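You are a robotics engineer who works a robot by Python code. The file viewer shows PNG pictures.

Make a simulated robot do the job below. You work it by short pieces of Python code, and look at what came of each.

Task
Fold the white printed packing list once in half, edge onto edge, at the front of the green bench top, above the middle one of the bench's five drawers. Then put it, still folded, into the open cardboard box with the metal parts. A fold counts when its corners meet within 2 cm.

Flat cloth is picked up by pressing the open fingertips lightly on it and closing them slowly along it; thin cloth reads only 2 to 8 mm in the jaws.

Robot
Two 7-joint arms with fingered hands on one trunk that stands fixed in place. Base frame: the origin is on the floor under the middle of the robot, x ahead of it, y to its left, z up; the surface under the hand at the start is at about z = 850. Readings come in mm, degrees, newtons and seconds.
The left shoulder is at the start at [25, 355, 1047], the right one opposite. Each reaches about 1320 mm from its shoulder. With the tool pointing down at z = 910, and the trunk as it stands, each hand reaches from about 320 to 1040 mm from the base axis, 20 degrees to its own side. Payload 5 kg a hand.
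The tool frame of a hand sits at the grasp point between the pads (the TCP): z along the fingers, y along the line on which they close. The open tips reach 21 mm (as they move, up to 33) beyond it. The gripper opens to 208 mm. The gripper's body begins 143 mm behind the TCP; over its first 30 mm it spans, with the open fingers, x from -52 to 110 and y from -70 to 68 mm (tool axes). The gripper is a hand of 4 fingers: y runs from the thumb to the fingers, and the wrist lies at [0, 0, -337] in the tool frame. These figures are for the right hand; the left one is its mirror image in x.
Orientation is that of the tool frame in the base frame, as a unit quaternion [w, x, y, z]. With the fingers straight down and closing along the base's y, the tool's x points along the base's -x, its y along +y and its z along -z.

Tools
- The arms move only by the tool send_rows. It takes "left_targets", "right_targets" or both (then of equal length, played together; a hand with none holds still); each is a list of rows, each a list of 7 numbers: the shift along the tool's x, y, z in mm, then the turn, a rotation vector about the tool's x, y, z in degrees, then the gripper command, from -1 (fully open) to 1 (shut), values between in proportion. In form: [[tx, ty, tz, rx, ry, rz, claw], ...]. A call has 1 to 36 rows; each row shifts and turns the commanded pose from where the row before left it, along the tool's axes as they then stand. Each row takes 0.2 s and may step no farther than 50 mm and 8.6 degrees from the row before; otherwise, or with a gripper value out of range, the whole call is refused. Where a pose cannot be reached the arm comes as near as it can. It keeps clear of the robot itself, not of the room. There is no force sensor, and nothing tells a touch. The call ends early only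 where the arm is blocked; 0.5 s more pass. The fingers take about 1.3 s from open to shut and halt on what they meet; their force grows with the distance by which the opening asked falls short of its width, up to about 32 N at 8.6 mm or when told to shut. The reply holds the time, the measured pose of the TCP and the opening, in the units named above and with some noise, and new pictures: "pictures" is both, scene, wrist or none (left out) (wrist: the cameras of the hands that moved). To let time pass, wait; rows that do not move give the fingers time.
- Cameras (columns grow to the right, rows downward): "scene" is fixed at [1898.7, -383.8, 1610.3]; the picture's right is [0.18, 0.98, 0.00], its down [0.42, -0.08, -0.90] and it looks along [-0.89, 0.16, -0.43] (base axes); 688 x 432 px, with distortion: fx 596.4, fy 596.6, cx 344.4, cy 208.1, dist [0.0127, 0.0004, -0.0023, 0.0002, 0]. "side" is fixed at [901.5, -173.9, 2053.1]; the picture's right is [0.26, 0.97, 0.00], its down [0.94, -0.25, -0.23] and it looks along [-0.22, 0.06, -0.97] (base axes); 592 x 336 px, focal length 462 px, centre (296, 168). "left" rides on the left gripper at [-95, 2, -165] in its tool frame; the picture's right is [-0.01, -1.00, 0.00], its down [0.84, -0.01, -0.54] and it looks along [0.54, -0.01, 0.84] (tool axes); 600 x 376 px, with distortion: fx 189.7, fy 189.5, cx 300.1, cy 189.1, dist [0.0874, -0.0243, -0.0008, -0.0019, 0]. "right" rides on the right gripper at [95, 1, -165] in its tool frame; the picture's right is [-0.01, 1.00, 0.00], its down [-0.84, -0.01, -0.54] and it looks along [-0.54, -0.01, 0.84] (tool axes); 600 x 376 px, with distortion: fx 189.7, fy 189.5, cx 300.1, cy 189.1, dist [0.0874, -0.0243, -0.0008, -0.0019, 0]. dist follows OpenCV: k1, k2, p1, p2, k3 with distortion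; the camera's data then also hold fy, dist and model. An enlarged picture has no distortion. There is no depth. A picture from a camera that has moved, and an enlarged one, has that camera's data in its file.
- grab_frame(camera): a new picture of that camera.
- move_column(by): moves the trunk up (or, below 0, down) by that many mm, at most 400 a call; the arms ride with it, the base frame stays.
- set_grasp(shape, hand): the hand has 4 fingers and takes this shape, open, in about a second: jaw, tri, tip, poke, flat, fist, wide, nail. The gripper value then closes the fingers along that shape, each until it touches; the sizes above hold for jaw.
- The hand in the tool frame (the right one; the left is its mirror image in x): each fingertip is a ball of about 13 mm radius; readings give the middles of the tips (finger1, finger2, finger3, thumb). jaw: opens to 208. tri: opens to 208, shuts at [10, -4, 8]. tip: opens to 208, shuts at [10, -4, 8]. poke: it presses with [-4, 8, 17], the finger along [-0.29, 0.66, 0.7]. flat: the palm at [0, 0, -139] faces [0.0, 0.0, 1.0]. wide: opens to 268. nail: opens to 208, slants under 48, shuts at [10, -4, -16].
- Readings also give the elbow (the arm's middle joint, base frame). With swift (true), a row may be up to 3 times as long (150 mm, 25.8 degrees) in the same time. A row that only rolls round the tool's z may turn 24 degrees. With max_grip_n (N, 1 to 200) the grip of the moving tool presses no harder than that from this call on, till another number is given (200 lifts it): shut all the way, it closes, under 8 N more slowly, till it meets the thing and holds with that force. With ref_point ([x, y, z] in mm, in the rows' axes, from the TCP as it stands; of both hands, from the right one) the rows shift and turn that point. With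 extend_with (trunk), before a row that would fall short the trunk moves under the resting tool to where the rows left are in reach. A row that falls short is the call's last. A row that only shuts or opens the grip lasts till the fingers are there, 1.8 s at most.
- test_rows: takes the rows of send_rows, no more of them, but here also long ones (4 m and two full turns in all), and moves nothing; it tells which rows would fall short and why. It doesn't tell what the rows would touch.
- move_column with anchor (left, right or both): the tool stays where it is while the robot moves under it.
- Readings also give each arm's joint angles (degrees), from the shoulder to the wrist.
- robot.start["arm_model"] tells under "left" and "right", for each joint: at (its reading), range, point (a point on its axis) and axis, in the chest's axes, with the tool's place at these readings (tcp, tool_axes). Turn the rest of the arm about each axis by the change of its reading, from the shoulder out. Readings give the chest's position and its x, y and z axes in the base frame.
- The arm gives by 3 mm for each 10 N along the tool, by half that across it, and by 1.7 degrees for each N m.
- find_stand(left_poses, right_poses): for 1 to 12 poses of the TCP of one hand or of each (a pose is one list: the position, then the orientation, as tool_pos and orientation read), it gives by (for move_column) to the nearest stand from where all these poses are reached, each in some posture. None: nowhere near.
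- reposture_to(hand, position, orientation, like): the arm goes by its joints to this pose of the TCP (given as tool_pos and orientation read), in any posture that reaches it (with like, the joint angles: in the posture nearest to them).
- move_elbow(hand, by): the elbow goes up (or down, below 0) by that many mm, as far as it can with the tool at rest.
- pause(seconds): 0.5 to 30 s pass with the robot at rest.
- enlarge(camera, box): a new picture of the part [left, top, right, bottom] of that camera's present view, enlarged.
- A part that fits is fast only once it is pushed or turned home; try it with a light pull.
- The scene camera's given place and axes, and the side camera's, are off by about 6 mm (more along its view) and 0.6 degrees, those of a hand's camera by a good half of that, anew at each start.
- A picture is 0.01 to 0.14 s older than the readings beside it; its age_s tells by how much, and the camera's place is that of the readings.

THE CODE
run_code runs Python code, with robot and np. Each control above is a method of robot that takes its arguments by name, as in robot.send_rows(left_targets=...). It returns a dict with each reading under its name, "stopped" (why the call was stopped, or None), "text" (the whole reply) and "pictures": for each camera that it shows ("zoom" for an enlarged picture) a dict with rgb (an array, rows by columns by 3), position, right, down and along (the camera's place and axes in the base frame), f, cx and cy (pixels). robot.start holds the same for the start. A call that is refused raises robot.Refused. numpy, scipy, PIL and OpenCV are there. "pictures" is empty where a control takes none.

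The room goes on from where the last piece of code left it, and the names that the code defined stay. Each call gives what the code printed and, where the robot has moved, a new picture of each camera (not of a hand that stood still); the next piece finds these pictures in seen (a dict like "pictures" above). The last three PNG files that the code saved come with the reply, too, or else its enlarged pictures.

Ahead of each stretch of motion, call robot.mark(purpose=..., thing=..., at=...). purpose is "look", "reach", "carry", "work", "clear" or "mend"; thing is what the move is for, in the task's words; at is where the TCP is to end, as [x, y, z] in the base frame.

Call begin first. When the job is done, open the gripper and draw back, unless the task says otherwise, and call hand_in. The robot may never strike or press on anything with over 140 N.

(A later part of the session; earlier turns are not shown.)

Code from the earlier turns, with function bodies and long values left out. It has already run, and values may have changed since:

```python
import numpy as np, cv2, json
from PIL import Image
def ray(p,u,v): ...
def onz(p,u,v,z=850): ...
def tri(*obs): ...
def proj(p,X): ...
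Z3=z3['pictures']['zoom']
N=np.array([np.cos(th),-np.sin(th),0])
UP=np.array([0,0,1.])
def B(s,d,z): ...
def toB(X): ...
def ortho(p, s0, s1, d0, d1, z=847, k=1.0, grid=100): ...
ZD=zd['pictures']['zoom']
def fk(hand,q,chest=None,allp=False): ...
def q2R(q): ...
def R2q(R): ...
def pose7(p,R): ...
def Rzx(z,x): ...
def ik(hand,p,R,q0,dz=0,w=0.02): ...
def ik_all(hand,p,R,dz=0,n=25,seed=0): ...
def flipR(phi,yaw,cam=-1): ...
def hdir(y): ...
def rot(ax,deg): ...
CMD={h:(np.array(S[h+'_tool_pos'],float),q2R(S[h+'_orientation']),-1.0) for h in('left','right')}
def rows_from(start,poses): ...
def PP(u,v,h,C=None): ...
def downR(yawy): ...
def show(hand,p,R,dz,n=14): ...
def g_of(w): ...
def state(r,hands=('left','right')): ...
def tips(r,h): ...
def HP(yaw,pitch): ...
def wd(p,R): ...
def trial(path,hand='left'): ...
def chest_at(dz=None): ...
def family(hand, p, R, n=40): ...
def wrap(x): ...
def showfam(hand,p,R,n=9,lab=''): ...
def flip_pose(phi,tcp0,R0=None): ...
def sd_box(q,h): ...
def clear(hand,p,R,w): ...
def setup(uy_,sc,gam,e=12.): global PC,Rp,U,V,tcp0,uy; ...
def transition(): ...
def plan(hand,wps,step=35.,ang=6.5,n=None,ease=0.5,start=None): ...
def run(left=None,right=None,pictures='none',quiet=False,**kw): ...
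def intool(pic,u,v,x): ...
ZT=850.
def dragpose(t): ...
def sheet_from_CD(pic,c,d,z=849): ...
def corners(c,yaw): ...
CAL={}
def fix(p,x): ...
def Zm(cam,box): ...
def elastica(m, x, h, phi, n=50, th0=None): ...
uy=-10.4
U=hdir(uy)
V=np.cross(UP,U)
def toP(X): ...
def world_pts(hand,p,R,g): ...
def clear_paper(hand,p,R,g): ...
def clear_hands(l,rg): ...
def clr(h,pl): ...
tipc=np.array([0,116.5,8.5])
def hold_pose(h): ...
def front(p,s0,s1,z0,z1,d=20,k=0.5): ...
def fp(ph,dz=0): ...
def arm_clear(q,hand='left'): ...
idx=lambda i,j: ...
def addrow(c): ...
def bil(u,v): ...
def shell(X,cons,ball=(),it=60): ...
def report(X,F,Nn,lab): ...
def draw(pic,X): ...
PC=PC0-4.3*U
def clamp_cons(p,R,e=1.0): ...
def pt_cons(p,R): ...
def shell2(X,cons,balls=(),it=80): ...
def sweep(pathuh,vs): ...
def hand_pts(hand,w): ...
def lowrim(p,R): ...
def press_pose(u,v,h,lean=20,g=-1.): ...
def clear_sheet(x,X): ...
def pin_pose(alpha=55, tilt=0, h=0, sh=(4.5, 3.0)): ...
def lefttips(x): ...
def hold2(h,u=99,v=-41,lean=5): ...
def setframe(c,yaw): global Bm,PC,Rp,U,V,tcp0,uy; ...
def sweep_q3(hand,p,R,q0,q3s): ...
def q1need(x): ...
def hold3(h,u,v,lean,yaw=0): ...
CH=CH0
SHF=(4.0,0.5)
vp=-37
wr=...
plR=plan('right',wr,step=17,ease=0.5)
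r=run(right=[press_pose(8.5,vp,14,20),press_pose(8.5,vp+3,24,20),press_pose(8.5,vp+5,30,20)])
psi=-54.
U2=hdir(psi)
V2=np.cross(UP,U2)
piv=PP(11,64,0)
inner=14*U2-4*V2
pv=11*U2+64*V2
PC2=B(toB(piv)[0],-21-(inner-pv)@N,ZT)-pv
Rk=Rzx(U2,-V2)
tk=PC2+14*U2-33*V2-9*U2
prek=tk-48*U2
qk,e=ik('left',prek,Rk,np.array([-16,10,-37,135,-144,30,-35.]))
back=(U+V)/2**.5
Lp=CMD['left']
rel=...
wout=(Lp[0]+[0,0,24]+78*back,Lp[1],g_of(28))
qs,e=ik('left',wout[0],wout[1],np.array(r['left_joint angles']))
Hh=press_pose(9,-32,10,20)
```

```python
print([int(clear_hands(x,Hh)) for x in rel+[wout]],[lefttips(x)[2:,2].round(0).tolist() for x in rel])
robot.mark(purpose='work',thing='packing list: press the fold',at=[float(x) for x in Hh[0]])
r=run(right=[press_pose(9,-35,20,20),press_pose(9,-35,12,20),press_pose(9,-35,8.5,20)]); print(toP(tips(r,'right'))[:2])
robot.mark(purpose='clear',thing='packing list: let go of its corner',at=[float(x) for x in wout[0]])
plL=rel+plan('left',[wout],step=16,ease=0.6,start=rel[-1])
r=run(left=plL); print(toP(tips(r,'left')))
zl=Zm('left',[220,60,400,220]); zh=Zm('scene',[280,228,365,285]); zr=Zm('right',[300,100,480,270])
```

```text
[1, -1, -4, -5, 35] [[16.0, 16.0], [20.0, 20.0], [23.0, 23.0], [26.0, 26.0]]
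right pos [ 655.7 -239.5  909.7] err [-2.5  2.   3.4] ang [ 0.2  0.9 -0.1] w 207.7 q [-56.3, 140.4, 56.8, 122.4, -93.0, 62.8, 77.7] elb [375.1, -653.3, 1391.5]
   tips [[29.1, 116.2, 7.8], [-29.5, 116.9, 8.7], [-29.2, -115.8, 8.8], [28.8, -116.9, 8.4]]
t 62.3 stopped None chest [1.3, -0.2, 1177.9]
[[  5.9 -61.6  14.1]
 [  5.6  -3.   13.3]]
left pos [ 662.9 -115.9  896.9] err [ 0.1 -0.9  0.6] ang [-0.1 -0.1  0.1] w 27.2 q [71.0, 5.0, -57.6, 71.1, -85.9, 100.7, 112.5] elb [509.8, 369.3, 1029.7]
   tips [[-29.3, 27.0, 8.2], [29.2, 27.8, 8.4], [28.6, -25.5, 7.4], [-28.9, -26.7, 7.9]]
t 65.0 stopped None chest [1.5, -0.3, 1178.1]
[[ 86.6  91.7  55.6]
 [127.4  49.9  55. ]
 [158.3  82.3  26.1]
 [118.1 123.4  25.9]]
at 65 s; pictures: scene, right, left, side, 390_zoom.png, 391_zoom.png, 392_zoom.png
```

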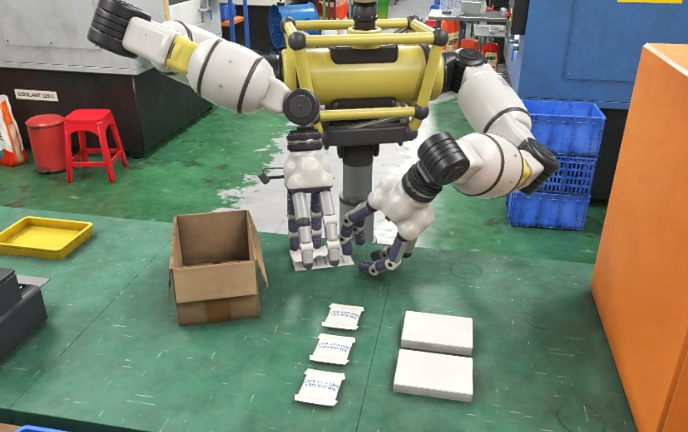

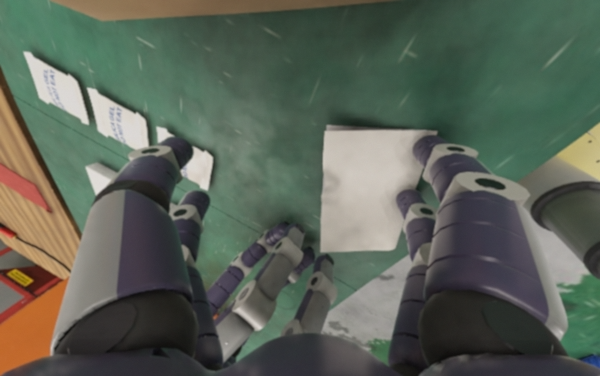

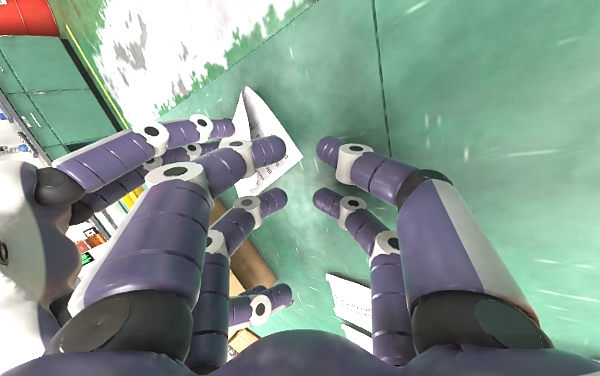

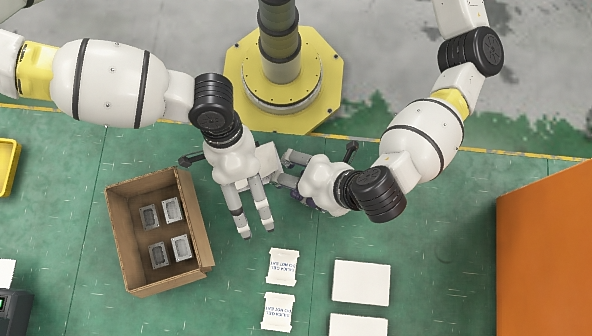

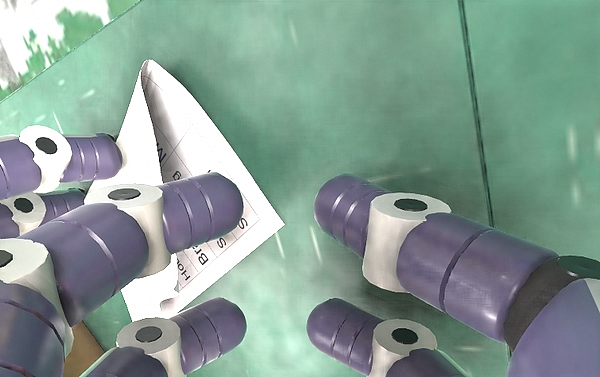

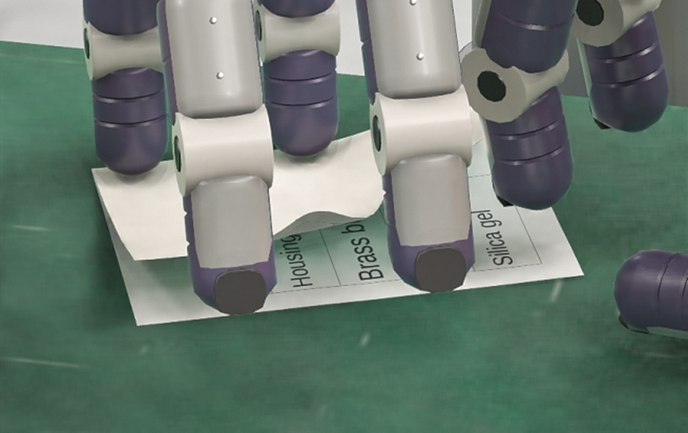

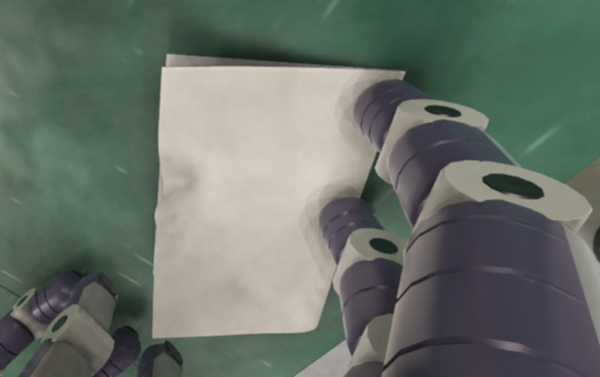

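```python
print('D',toP(tri((zh,134,259),(zr,160,67))[0]),'C',toP(tri((zh,136,325),(zr,167,54))[0]),'B',toP(tri((zh,584,274),(zl,285,223))[0]))
zs=Zm('side',[235,130,300,190]); zh2=Zm('scene',[320,230,362,272])
print('fold R',toP(tri((zh,91,169),(zr,406,71))[0]),'fold L',toP(tri((zl,147,60),(zr,316,330))[0]))
for z in(880,890,900,910): print(z,toP(onz(zr,153,337,z)))
qs=np.array(r['left_joint angles'])
posL=[(112,112,82),(70,124,108),(20,120,118),(-30,104,112),(-70,84,96),(-98,68,74),(-115,60,50),(-122,60,26),(-123,64,10),tuple(toP(prek))]
wl=[(PP(*q),fk('left',qs+(qk-qs)*t,CH)[1] if t<1 else Rk,g_of(34)) for q,t in zip(posL,np.linspace(0,1,11)[1:])]
plL=plan('left',wl,step=35,ang=7.4,ease=0.3)
print(len(plL),[wd(p,R) for p,R,g in plL],[int(clear('left',p,R,34)[0]) for p,R,g in plL],[int(clear_hands(x,CMD['right'])) for x in plL])
print(trial(plL+[(tk,Rk,g_of(34))]))
```

```text
D [101.1 -73.9  22.1] C [102.9 -74.   -1.3] B [103.7  73.9  -0.2]
fold R [ -3.  -73.7  -2.2] fold L [ 1.9 73.7 16.6]
880 [ 95.  101.3  30. ]
890 [93.1 88.9 40. ]
900 [91.1 76.5 50. ]
910 [89.2 64.1 60. ]
26 [830, 817, 801, 782, 756, 729, 698, 668, 636, 603, 573, 542, 517, 492, 473, 455, 443, 435, 430, 430, 429, 431, 434, 437, 442, 449] [19, 28, 37, 45, 54, 61, 66, 69, 70, 69, 67, 64, 60, 56, 53, 50, 47, 45, 44, 44, 44, 46, 48, 50, 49, 48] [44, 50, 58, 70, 70, 69, 66, 65, 66, 56, 52, 50, 53, 61, 64, 66, 70, 75, 79, 82, 86, 90, 93, 96, 98, 100]
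every row is in reach
at 65 s; pictures: scene, side, 394_zoom.png, 395_zoom.png
```

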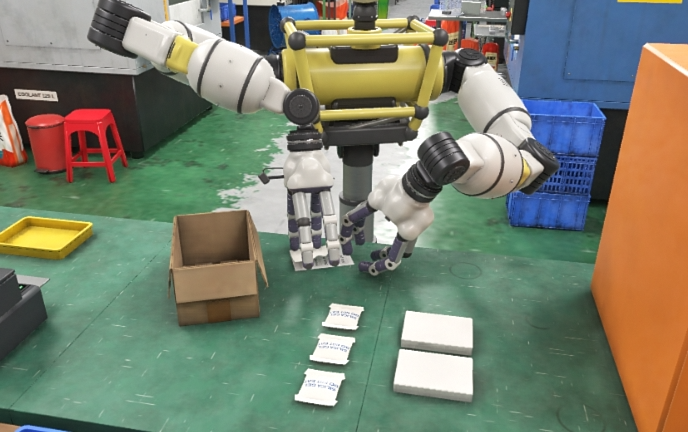

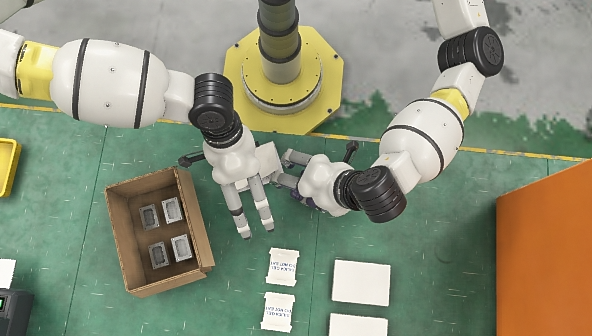

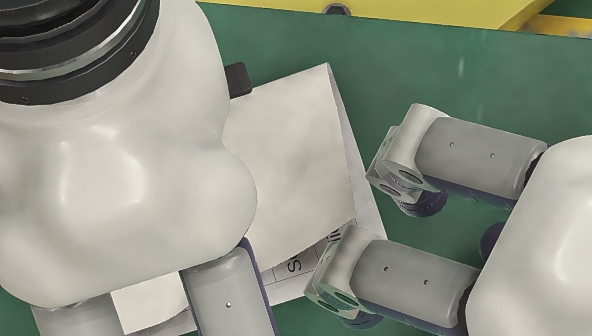

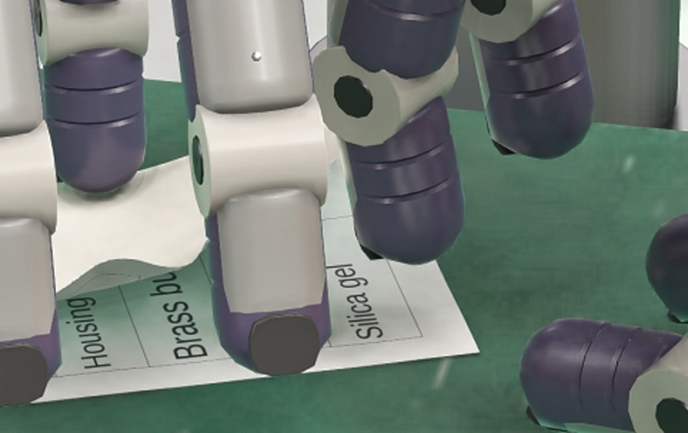

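```python
wr=[press_pose(9,-34,26,20),press_pose(15,0,46,20),press_pose(16,28,36,20),press_pose(12,29,22,20),press_pose(9,29,12,20)]
hop=plan('right',wr,step=14,ease=0.4)+[press_pose(9,29,8,20),press_pose(9,29,6.5,20),press_pose(9,29,6.5,20)]
n=len(plL); plR=[CMD['right']]*(n+2-len(hop))+hop; plL2=plL+[plL[-1]]*2
print(len(hop),[int(clear_hands(a_,b_)) for a_,b_ in zip(plL2,plR)],q1need(hop[-1]))
t=robot.test_rows(left_targets=rows_from(CMD['left'],plL2),right_targets=rows_from(CMD['right'],plR))['text']; print(t)
if t.startswith('every'):
    robot.mark(purpose='work',thing='packing list: crease the left part of the fold',at=[float(x) for x in hop[-1][0]])
    r=run(left=plL2,right=plR); print(toP(tips(r,'right'))[:2])
    zh=Zm('scene',[280,228,365,285]); zr=Zm('right',[300,70,480,240]); zl=Zm('left',[250,20,370,160])
```

```text
13 [44, 50, 58, 70, 70, 69, 66, 65, 66, 56, 52, 50, 53, 61, 64, 67, 70, 73, 75, 75, 75, 76, 75, 73, 72, 74, 73, 73] (np.float64(-60.5), 0.0)
every row is in reach
left fingertips at the last pose, as now bent (base frame): [[445.0, -142.0, 824.0], [398.0, -177.0, 824.0], [398.0, -177.0, 877.0], [445.0, -142.0, 878.0]]
right fingertips at the last pose, as now bent (base frame): [[548.0, -210.0, 859.0], [545.0, -152.0, 858.0], [764.0, -142.0, 937.0], [768.0, -200.0, 938.0]]
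left pos [ 417.5 -151.9  850.3] err [1.4 0.4 0.3] ang [-0.2 -0.1 -0.1] w 33.2 q [-15.5, 12.2, -45.5, 134.5, -162.8, 26.2, -18.3] elb [-90.8, 436.5, 684.3]
   tips [[-28.8, 28.6, 8.1], [29.0, 30.0, 8.8], [28.3, -30.1, 8.5], [-29.1, -29.3, 8.9]]
right pos [ 652.4 -175.   909.7] err [-2.8  2.6  5.4] ang [-0.1  1.5  0. ] w 207.7 q [-60.0, 146.9, 62.0, 119.8, -92.2, 65.7, 82.2] elb [412.6, -603.7, 1380.9]
   tips [[29.2, 116.1, 8.7], [-29.7, 116.2, 8.1], [-29.2, -115.8, 8.8], [28.8, -116.9, 8.4]]
t 71.2 stopped None chest [0.5, 0.3, 1176.6]
[[ 5.6  2.4 14.7]
 [ 5.3 61.3 15.2]]
at 71 s; pictures: scene, right, left, side, 400_zoom.png, 401_zoom.png, 402_zoom.png
```

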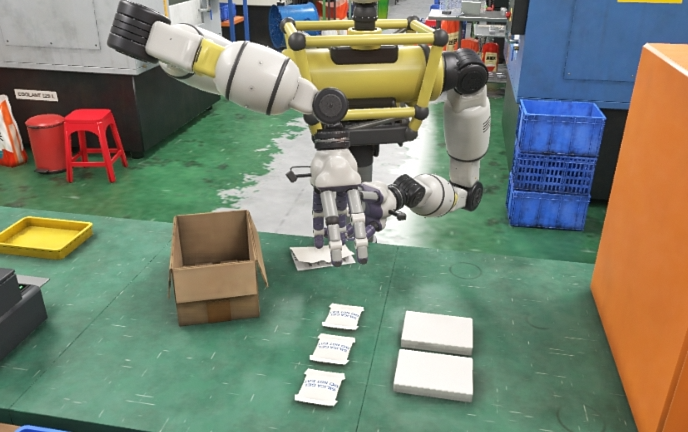

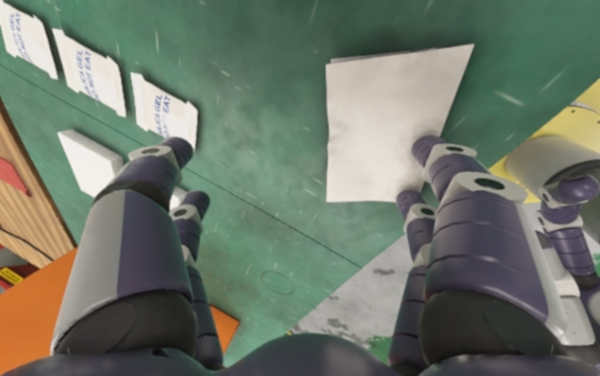

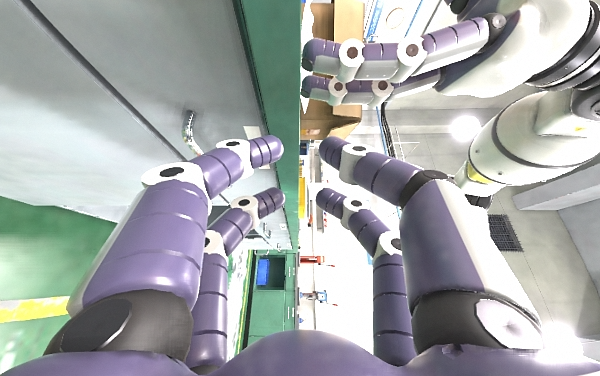

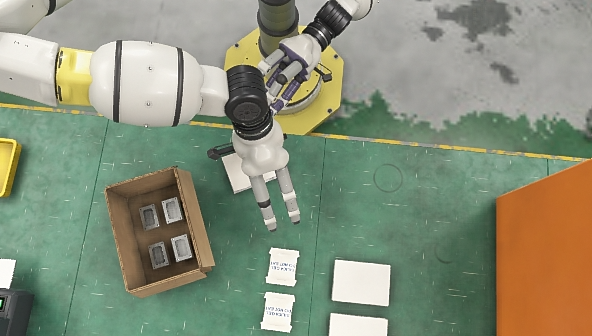

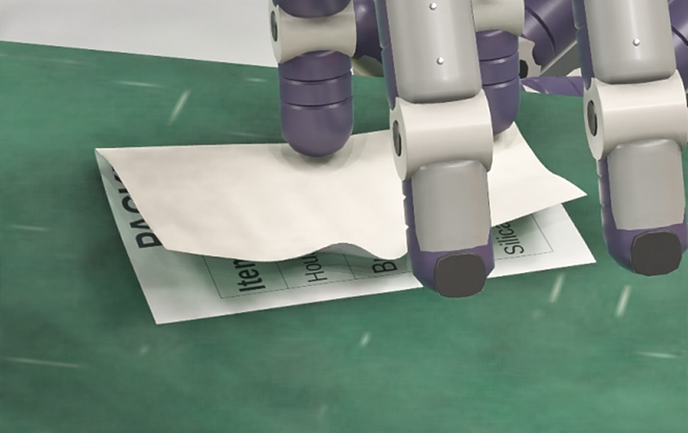

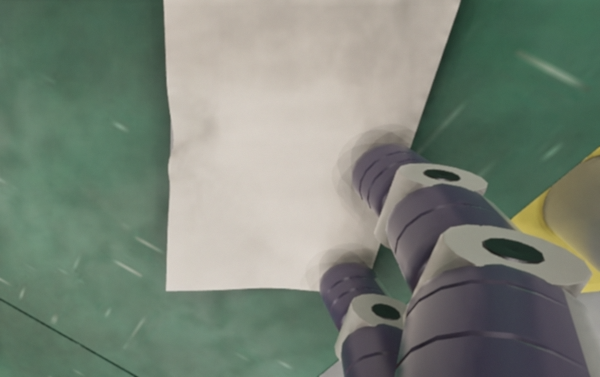

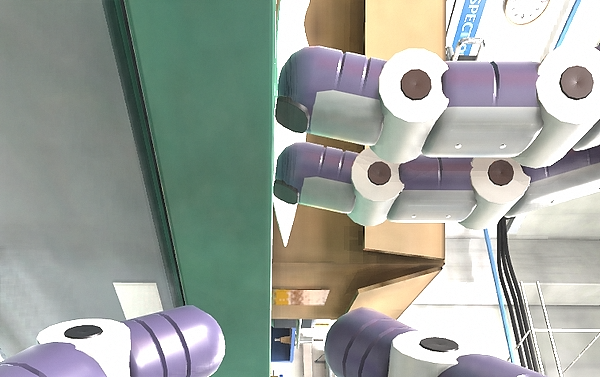

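```python
zr2=Zm('right',[300,30,500,215]); zs=Zm('side',[212,130,290,200]); zl2=Zm('left',[280,10,340,120])
print(proj(zr2,[PP(0,-74,0),PP(104,-74,0),PP(104,74,0)]))
```

```text
[[435.5  30.4]
 [160.3  39.7]
 [144.9 320.6]]
at 71 s; pictures: 404_zoom.png, 405_zoom.png, 406_zoom.png
```

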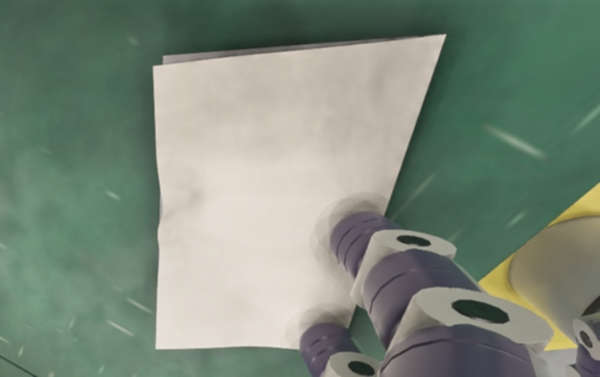

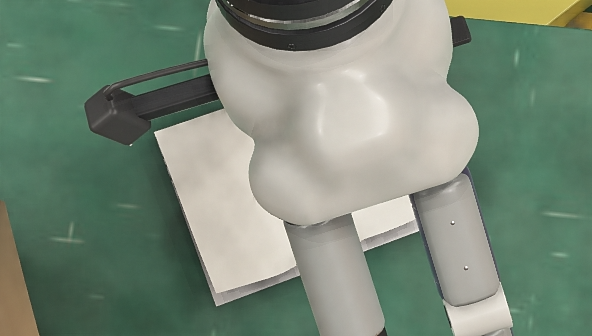

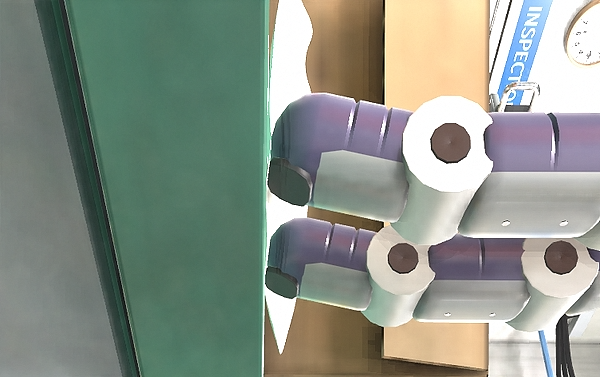

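```python
def T(*o):
    X,e=tri(*o); return toP(X).round(1),e
print('D',T((zh,168,249),(zr2,153,66),(zs,217,293)))
print('C',T((zh,157,324),(zr2,163,55),(zs,216,306)))
print('A',T((zh,587,195),(zr2,156,349)),'B',toP(onz(zh,597,262,849.5)))
print('foldR',T((zh,95,149),(zr2,446,34),(zs,154,131),(zl2,281,356)))
print('foldL',toP(onz(zh,514,122,851)))
```

```text
D (array([102.5, -63.3,  24.8]), [0.8, 1.4, 1.3])
C (array([103.7, -67.7,  -1.7]), [0.6, 1.1, 1.1])
A (array([91.8, 77.7, 22.6]), [0.3, 0.3]) B [96.7 80.  -0.5]
foldR (array([ -0.4, -72.5,   7.8]), [0.7, 1.0, 1.6, 1.2])
foldL [ 0.5 73.7  1. ]
at 71 s; pictures: none, as the robot has not moved
```

```python
setframe(PP(-4.7,1.3,0),uy+2.7)
def presses(u,v,lean=17,hz=7,lift=30):
    cur=toP(CMD['right'][0]+CMD['right'][1]@tipc)
    up=(CMD['right'][0]+[0,0,22-cur[2]],CMD['right'][1],-1.)
    pl=plan('right',[up,press_pose((cur[0]+u)/2,(cur[1]+v)/2,lift,lean),press_pose(u,v,lift-4,lean),press_pose(u,v,13,lean)],step=13,ease=0.3)
    return pl+[press_pose(u,v,hz+2,lean),press_pose(u,v,hz,lean),press_pose(u,v,hz,lean)]
pl=presses(20,27); print(len(pl),q1need(pl[-1]),trial(pl,'right'))
robot.mark(purpose='work',thing='packing list: press the fold flat',at=[float(x) for x in pl[-1][0]])
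r=run(right=pl); print(toP(tips(r,'right'))[:2])
zh=Zm('scene',[280,228,365,285]); zr=Zm('right',[300,30,500,215]); zl=Zm('left',[280,0,340,120])
```

```text
7 (np.float64(-63.2), 0.0) every row is in reach
right pos [ 659.9 -170.7  904.3] err [-2.2  1.2  5.1] ang [0.  1.1 0.1] w 207.2 q [-62.4, 146.9, 63.9, 116.8, -89.7, 66.5, 76.2] elb [424.4, -609.1, 1367.6]
   tips [[28.5, 117.3, 7.6], [-29.7, 116.2, 8.1], [-29.2, -115.8, 8.8], [28.8, -116.9, 8.4]]
t 73.1 stopped None chest [1.0, -0.3, 1178.4]
[[16.1 -0.1 14.8]
 [17.2 58.1 14.8]]
at 73 s; pictures: scene, right, side, 409_zoom.png, 410_zoom.png, 411_zoom.png
```

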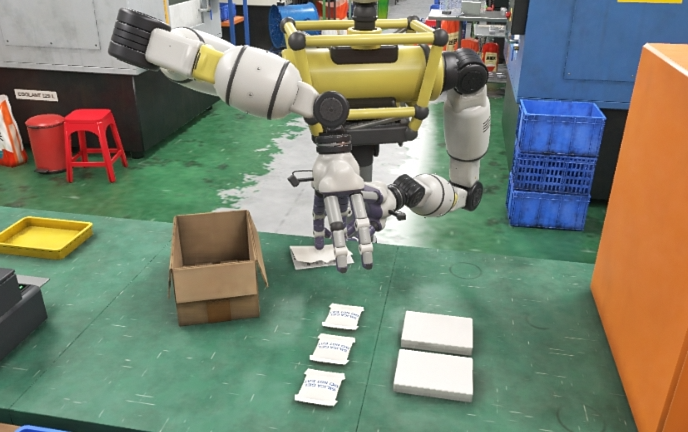

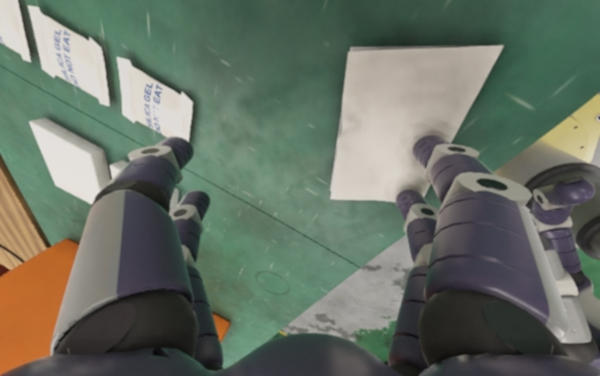

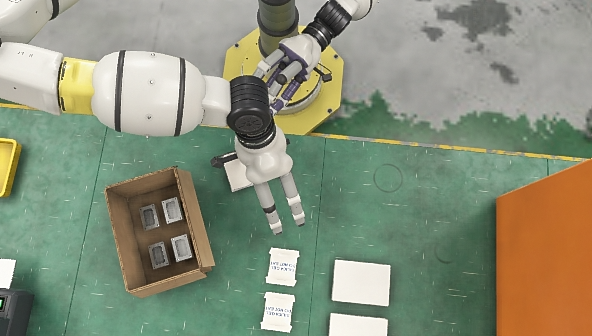

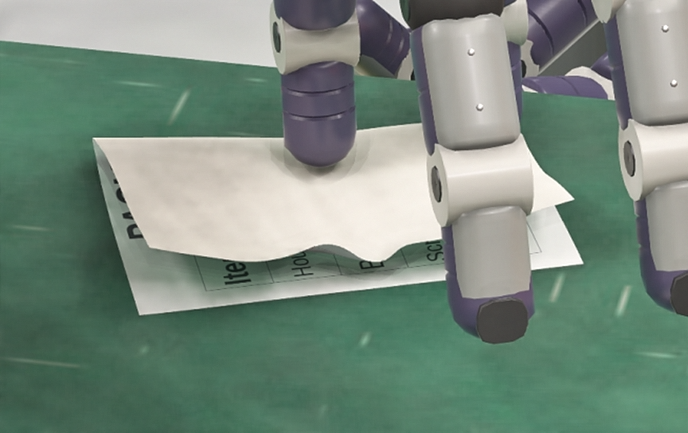

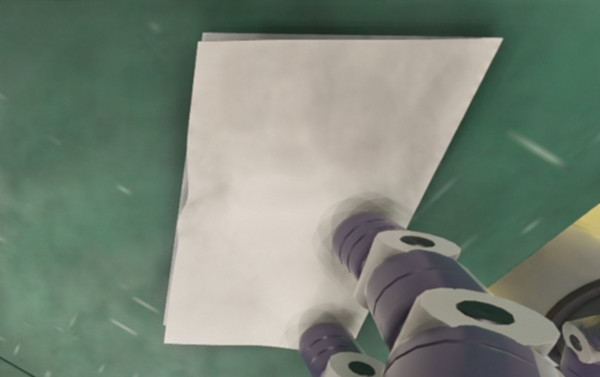

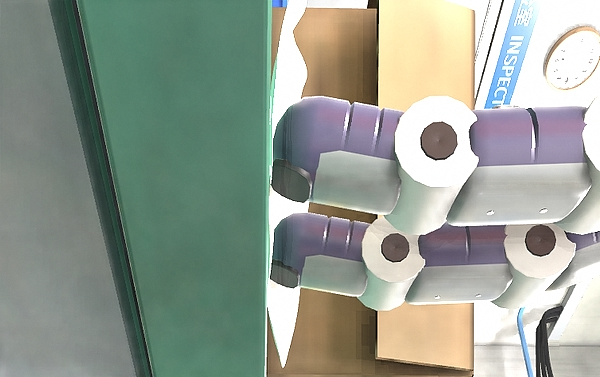

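```python
up=(CMD['right'][0]+[0,0,16],CMD['right'][1],-1.)
pl=plan('right',[up,press_pose(20,-5,44,17),press_pose(20,-30,46,17)],step=15,ease=0.5)
r=run(right=pl); print(toP(tips(r,'right'))[:2])
zh=Zm('scene',[280,228,365,285]); zr=Zm('right',[300,80,480,250]); zl=Zm('left',[280,0,340,120]); 
```

```text
right pos [ 666.5 -227.5  941.8] err [-1.   1.1  3.6] ang [0.3 0.3 0. ] w 207.1 q [-57.7, 140.5, 62.3, 118.3, -87.1, 67.2, 70.2] elb [380.2, -652.5, 1382.3]
   tips [[28.5, 117.3, 7.6], [-29.4, 115.1, 7.6], [-29.2, -115.8, 8.8], [28.8, -116.9, 8.4]]
t 75.0 stopped None chest [0.5, -0.2, 1176.9]
[[ 17.9 -57.1  50.5]
 [ 20.    0.8  51.5]]
at 75 s; pictures: scene, right, side, 414_zoom.png, 415_zoom.png, 416_zoom.png
```

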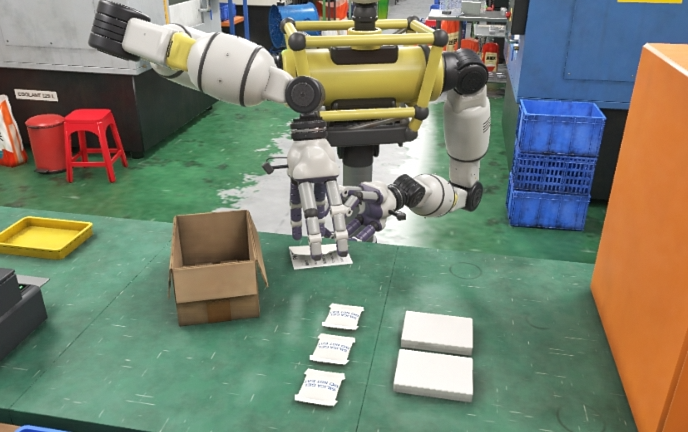

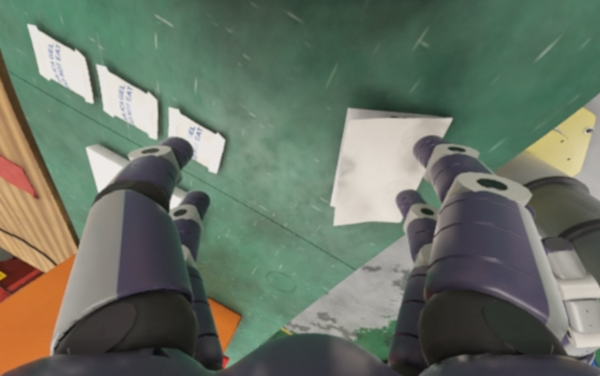

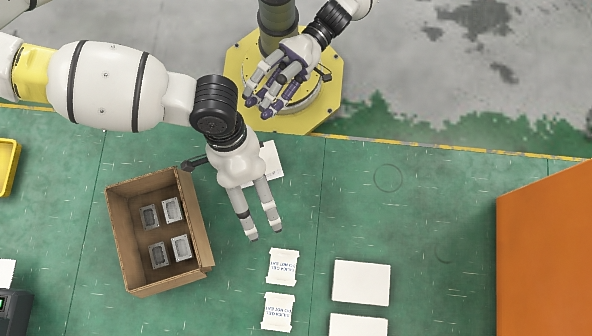

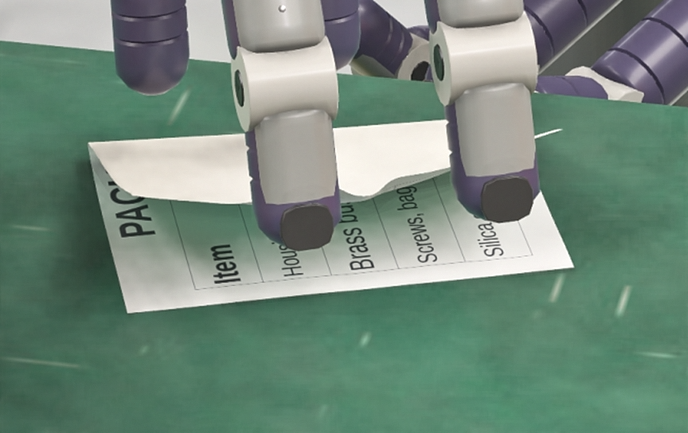

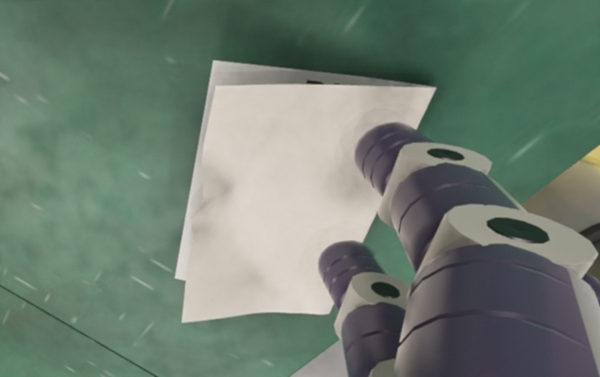

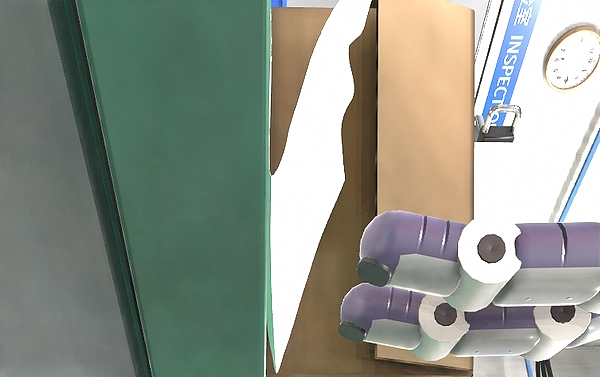

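```python
print('D',T((zh,132,194),(zr,216,86)),'C',T((zh,128,313),(zr,213,60)))
print('A',T((zh,563,129),(zr,182,322)),'B',T((zh,574,266),(zr,175,278)))
print('foldR',T((zh,88,143),(zr,436,87),(zl,277,374)))
za_=Zm('left',[285,35,325,75]); zb_=Zm('right',[400,100,465,150]); zc_=Zm('side',[250,135,295,188])
```

```text
D (array([ 90.2, -78.2,  39.1]), [0.6, 0.6]) C (array([ 95.7, -82.1,  -1.5]), [0.8, 0.8])
A (array([93.7, 64.6, 44.3]), [0.5, 0.5]) B (array([105.5,  65.6,  -0.8]), [0.4, 0.4])
foldR (array([ -7.7, -75.2,   5. ]), [0.5, 0.7, 0.3])
at 75 s; pictures: 418_zoom.png, 419_zoom.png, 420_zoom.png
```

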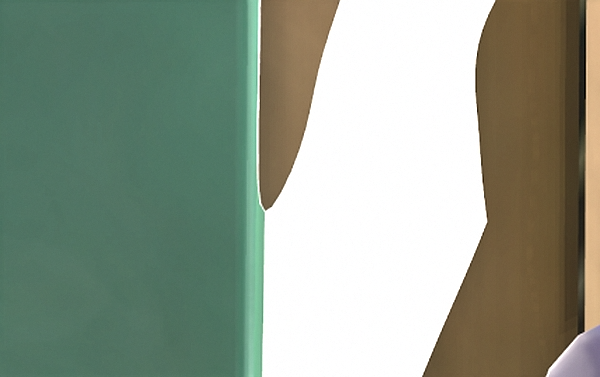

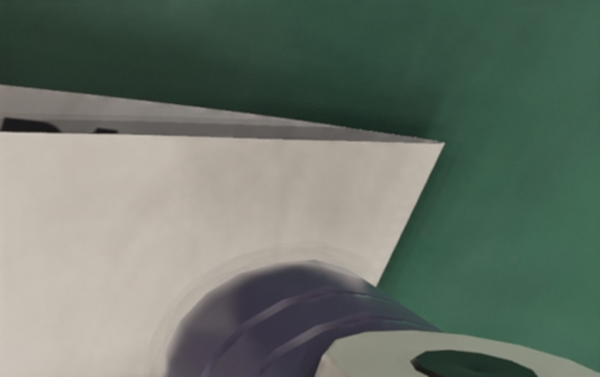

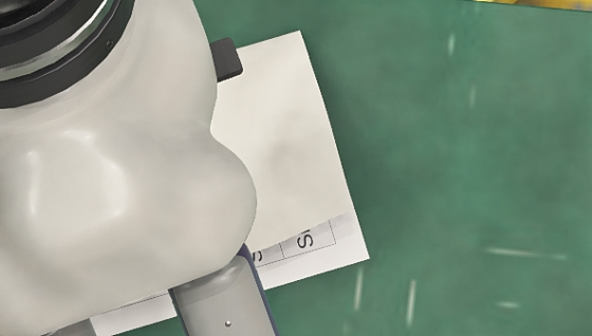

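```python
Cc=tri((zh,128,313),(zr,213,60))[0]; Bc=tri((zh,574,266),(zr,175,278))[0]
yw=np.degrees(np.arctan2(*(Bc-Cc)[1::-1]))-90; setframe((Bc+Cc)/2-104*hdir(yw),yw); print(PC,uy,toB(PC))
def onv(p,u_,v_,vv_):
    o,d=ray(p,u_,v_); t=(vv_-(o-PC)@V)/(d@V); return toP(o+t*d)[[0,2]].round(1)
def onu(p,u_,v_,uu_):
    o,d=ray(p,u_,v_); t=(uu_-(o-PC)@U)/(d@U); return toP(o+t*d)[[1,2]].round(1)
print('left upper',[onv(za_,*q,73.5) for q in((266,210),(285,188),(305,130),(318,68),(340,0))],[onv(zl,*q,73.5) for q in((297,90),(308,42),(322,0))])
print('left lower',[onv(za_,*q,73.5) for q in((259,190),(260,100),(261,0))])
print('right upper',[onv(zl,*q,-73.5) for q in((277,374),(292,330),(305,285),(322,235),(345,178))])
print('right lower',[onv(zl,*q,-73.5) for q in((275,360),(272,320),(271,290))])
print('open edge',[onu(zl,*q,96) for q in((345,178),(342,130),(347,108),(355,82),(349,52),(362,30),(372,0))])
print('right upper (right cam)',[onv(zr,*q,-73) for q in((436,87),(390,86),(340,85),(280,84),(216,86))],'lower',[onv(zr,*q,-73) for q in((400,81),(350,75),(280,67),(213,60))])
```

```text
[ 533.3 -212.7  850. ] 1.6653310977909825 [-208.8   46.5  850. ]
left upper [array([-0.6, -0. ]), array([1.5, 1.8]), array([7.1, 3.6]), array([13.1,  4.7]), array([19.6,  6.7])] [array([24.2,  6.9]), array([38.3,  9.9]), array([50.6, 13.7])]
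left lower [array([ 1.3, -0.7]), array([ 9.9, -0.7]), array([19.5, -0.7])]
right upper [array([0.5, 5.2]), array([23.3, 12.6]), array([46.7, 19. ]), array([72.9, 27.5]), array([102.9,  39.1])]
right lower [array([7.7, 4.1]), array([28.3,  2.3]), array([43.9,  1.6])]
open edge [array([-63.7,  37.9]), array([-32.5,  32.4]), array([-20.1,  33. ]), array([-6.7, 34.5]), array([ 7.1, 30.2]), array([16.5, 33.8]), array([28.2, 35.5])]
right upper (right cam) [array([-3.2, -3.4]), array([19.2,  6.3]), array([42.9, 16.6]), array([70.4, 29. ]), array([98. , 47.5])] lower [array([11.3, -8.7]), array([ 34.3, -10.4]), array([ 68.9, -11.8]), array([104.5, -11.4])]
at 75 s; pictures: none, as the robot has not moved
```

```python
pl=plan('right',[press_pose(19,-38,26,17),press_pose(19,-38,13,17)],step=13,ease=0.3)+[press_pose(19,-38,h,17) for h in(8,5,5,5)]
robot.mark(purpose='work',thing='packing list: press along the fold',at=[float(x) for x in pl[-1][0]])
r=run(right=pl,quiet=True); print(toP(tips(r,'right'))[:2])
r=run(right=presses(19,-9,hz=5,lift=27),quiet=True); print(toP(tips(r,'right'))[:2])
r=run(right=presses(19,12,hz=5,lift=27),quiet=True); print(toP(tips(r,'right'))[:2])
up=(CMD['right'][0]+[0,0,18],CMD['right'][1],-1.)
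r=run(right=plan('right',[up,press_pose(24,12,46,17)],step=15,ease=0.5)); print(toP(tips(r,'right'))[:2])
zh=Zm('scene',[280,228,365,285]); zr=Zm('right',[300,40,500,230]); zl=Zm('left',[280,0,340,120])
```

```text
[[ 14.3 -65.3  12.3]
 [ 14.   -6.7  13.1]]
[[ 13.9 -37.7  13.1]
 [ 13.6  21.2  15.3]]
[[ 15.3 -15.9  13.8]
 [ 15.1  43.   16.2]]
right pos [ 663.5 -194.6  940.5] err [-2.3  2.2  2.3] ang [0.1 0.3 0.1] w 208.1 q [-58.1, 144.9, 63.1, 117.3, -86.9, 67.7, 77.0] elb [399.7, -620.0, 1389.3]
   tips [[29.6, 117.1, 9.6], [-29.1, 116.4, 9.9], [-29.2, -115.8, 8.8], [28.8, -116.9, 8.4]]
t 81.5 stopped None chest [-0.3, -0.7, 1176.5]
[[ 21.3 -15.4  47.6]
 [ 22.   43.3  47.7]]
at 82 s; pictures: scene, right, side, 425_zoom.png, 426_zoom.png, 427_zoom.png
```

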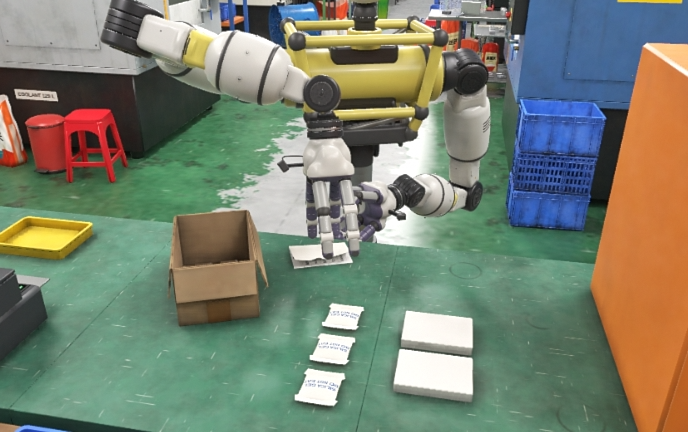

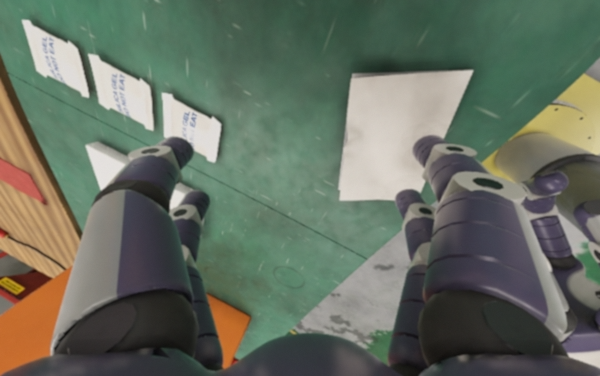

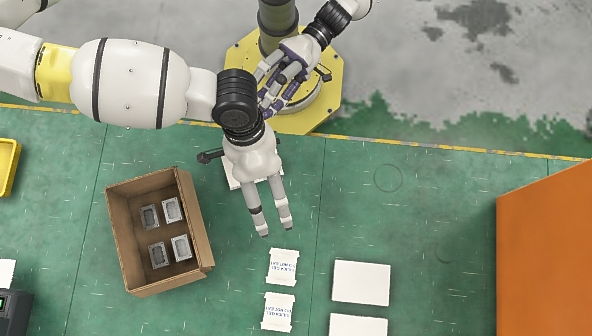

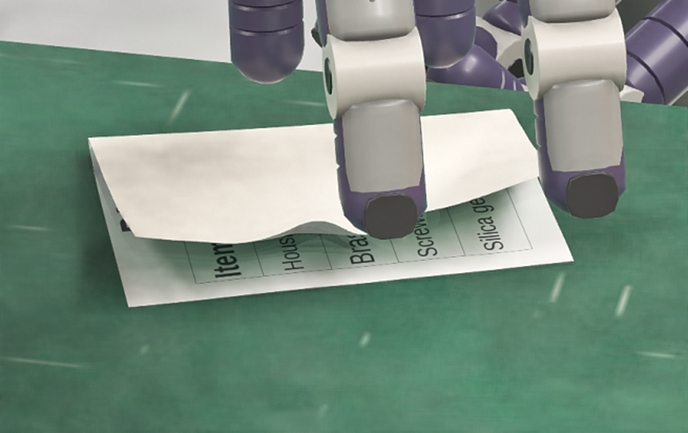

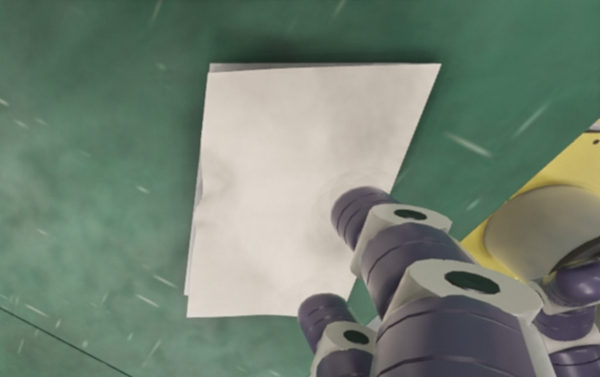

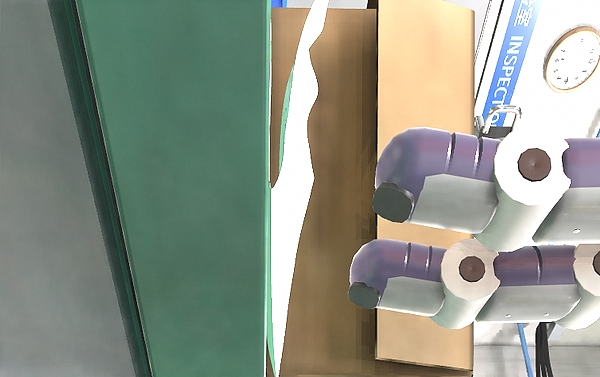

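```python
print('D',T((zh,133,236),(zr,209,72)),'C',T((zh,128,307),(zr,210,63)))
print('A',[toP(onz(zr,187,317,z)) for z in(870,880,890)],'B',T((zh,574,261),(zr,184,295)))
print('foldR',T((zh,88,138),(zr,441,63)),'foldL',toP(onz(zh,513,109,851)))
Cc=tri((zh,128,307),(zr,210,63))[0]; Bc=tri((zh,574,261),(zr,184,295))[0]
yw=np.degrees(np.arctan2(*(Bc-Cc)[1::-1]))-90; setframe((Bc+Cc)/2-104*hdir(yw),yw); print(PC,uy,toB(PC))
print('left upper',[onv(zl,*q,73.5) for q in((273,187),(281,160),(286,115),(294,65),(303,28),(314,0))])
print('right upper',[onv(zl,*q,-73.5) for q in((280,376),(288,320),(297,270),(306,220),(314,178))])
print('open edge',[onu(zl,*q,101) for q in((314,178),(307,135),(311,108),(318,90),(309,50),(321,30),(330,0))])
```

```text
D (array([ 98.8, -69.3,  24.1]), [0.8, 0.8]) C (array([100.6, -72. ,  -1.2]), [0.7, 0.7])
A [array([95.1, 83.4, 20. ]), array([94.6, 76.2, 30. ]), array([94.1, 68.9, 40. ])] B (array([100.4,  76.3,   0.1]), [1.6, 1.6])
foldR (array([ -4.5, -72.2,   4. ]), [0.7, 0.7]) foldL [-2.4 75.7  1. ]
[ 529.7 -210.8  850. ] 1.7392160052084193 [-208.3   42.4  850. ]
left upper [array([-1.8,  0.3]), array([6. , 2.5]), array([18.9,  3.7]), array([33.3,  5.8]), array([44. ,  8.3]), array([52.1, 11.3])]
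right upper [array([2.1, 6.6]), array([30.9, 10.4]), array([56.7, 14.7]), array([82.7, 19. ]), array([104.6,  22.9])]
open edge [array([-68.4,  22.5]), array([-40.,  17.]), array([-24.4,  17.6]), array([-14.9,  19.8]), array([ 3.9, 14.6]), array([12.5, 18.5]), array([24.3, 20.6])]
at 82 s; pictures: none, as the robot has not moved
```

```python
pl=plan('right',[press_pose(46,24,36,22),press_pose(50,26,13,22)],step=13,ease=0.3)+[press_pose(50,26,h,22) for h in(8,5,5,5)]
print(q1need(pl[-1]),trial(pl,'right'))
robot.mark(purpose='work',thing='packing list: smooth the curled corner flat',at=[float(x) for x in pl[-1][0]])
r=run(right=pl,quiet=True); print(toP(tips(r,'right'))[:2],r['stopped'])
zh0=Zm('scene',[280,228,365,285])
up=(CMD['right'][0]+[0,0,18],CMD['right'][1],-1.)
r=run(right=plan('right',[up,press_pose(36,22,48,20)],step=15,ease=0.5)); print(toP(tips(r,'right'))[:2])
zr=Zm('right',[300,40,500,230]); zh=Zm('scene',[280,228,365,285]); zl=Zm('left',[280,0,340,120])
Image.fromarray(zh0['rgb']).save('o1.png');Image.fromarray(zh['rgb']).save('o2.png');Image.fromarray(zl['rgb']).save('o3.png')
```

```text
(np.float64(-62.0), 0.0) every row is in reach
[[46.1 -0.1 12.5]
 [45.4 59.  13.8]] None
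right pos [ 671.  -182.7  947.7] err [-0.5  1.7  1.9] ang [ 0.   0.1 -0.2] w 207.6 q [-59.0, 145.7, 64.6, 118.1, -90.7, 68.4, 80.3] elb [406.0, -614.2, 1391.7]
   tips [[28.8, 117.4, 7.9], [-30.3, 116.5, 8.3], [-29.2, -115.8, 8.8], [28.8, -116.9, 8.4]]
t 84.9 stopped None chest [0.7, -0.7, 1177.6]
[[34.3 -4.7 50.3]
 [35.4 54.4 50.3]]
at 85 s; pictures: scene, right, side, o1.png, o2.png, o3.png
```

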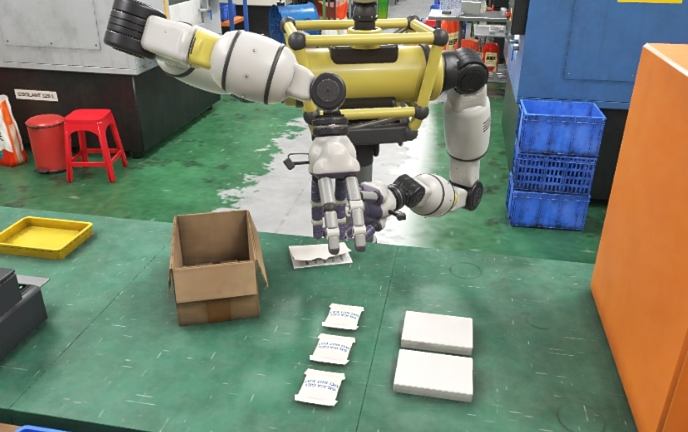

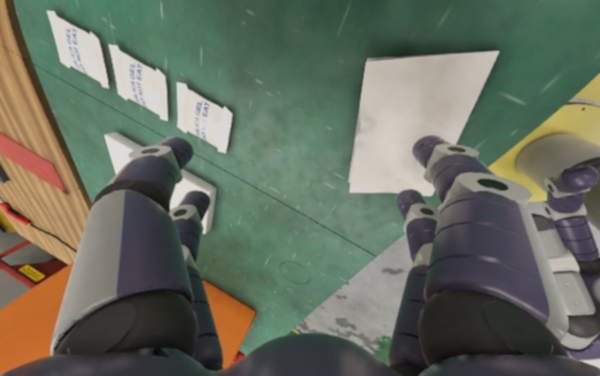

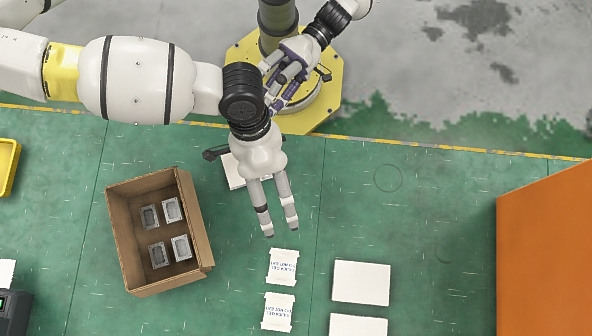

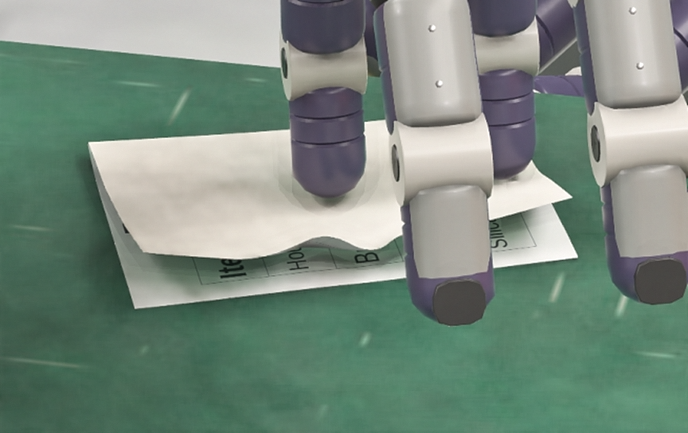

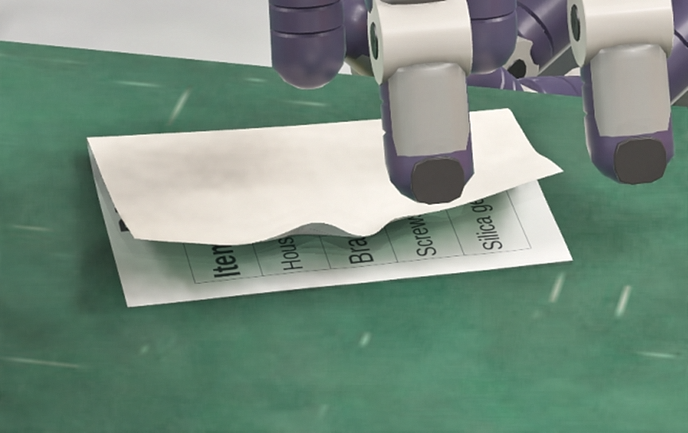

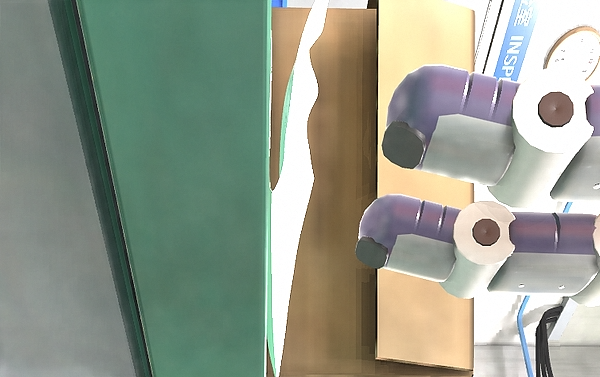

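```python
Cc=onz(zh,128,307,849); Bc=onz(zh,573,260,849.5)
print('A',T((zh,563,171),(zr,148,303)),toP(Cc),toP(Bc))
def rp(c,yaw,h,lean=28):
    # near pair of the open right hand at c, far pair toward yaw
    a_=hdir(yaw); R=rot(np.cross(UP,a_),-lean)@downR(yaw+180)
    return (np.array([c[0],c[1],ZT+h])-R@tipc,R,-1.)
c0=PP(63,32,0); y0=uy+45; y1=159.2
c1=B(-235,9.5,ZT)
land=plan('right',[rp(PP(55,30,0),y0-8,40,26),rp(c0,y0,24),rp(c0,y0,11.5)],step=13,ease=0.4)
def slide(t):
    s_=t**1.8; return rp(c0+(c1-c0)*s_,y0+(y1-y0)*t,11.5)
sl=[slide(t) for t in np.linspace(0,1,18)[1:]]
print(len(land),[float(q1need(x)[0]) for x in (land[-1],sl[5],sl[10],sl[-1])],[int(clear_hands(CMD['left'],x)) for x in sl],clr('right',land+sl))
print(trial(land+sl,'right'))
for hd in(-25,-32,-40,-47):
    Rb=Rzx(hdir(hd),-hdir(hd+90))
    mid=B(-235,-21-29*abs(np.sin(np.radians(hd+20.8))),ZT)
    up_=np.array([0,-30,8.5])
    ps=[(mid+[0,0,32]-Rb@up_-30*N,Rb,g_of(34)),(mid+[0,0,30]-Rb@up_,Rb,g_of(34)),(mid+[0,0,-3]-Rb@up_,Rb,g_of(34))]
    print(hd,ps[1][0],[clear_hands(x,sl[-1]) for x in ps],clr('left',ps),trial(plan('left',ps,step=20))[:170])
```

```text
A (array([132.3,  64.8,  51.8]), [2.9, 2.9]) [104.3 -74.9  -1. ] [103.8  72.6  -0.5]
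10 [-52.9, -50.6, -49.6, -48.0] [93, 91, 89, 87, 85, 83, 81, 79, 78, 63, 40, 27, 29, 23, 28, 27, 38] [ -2.  38. 400. 105.]
every row is in reach
-25 [ 451.2 -208.9  850. ] [np.float64(33.0), np.float64(5.0), np.float64(7.0)] [  7. -11. 646. 156.] left hand would fall short: row 3, 4, 5, 6, 7 (row 3: the arm would meet the robot's body; short by 6.0 mm and 4.0 degrees; another posture of the arm reaches the last po
-32 [ 448.4 -206.7  850. ] [np.float64(35.0), np.float64(5.0), np.float64(7.0)] [  8. -10. 624. 163.] left hand would fall short: row 3, 4, 5 (row 3: the arm would meet the robot's body; short by 8.0 mm and 5.0 degrees; another posture of the arm reaches the last pose; wi
-40 [ 445.5 -204.4  850. ] [np.float64(35.0), np.float64(5.0), np.float64(7.0)] [  8. -11. 599. 170.] left hand would fall short: row 3, 4 (row 3: the arm would meet the robot's body; short by 10.0 mm and 5.0 degrees; another posture of the arm reaches the last pose; with
-47 [ 443.2 -202.5  850. ] [np.float64(32.0), np.float64(5.0), np.float64(7.0)] [  8. -11. 579. 177.] every row is in reach
at 85 s; pictures: scene, side
```

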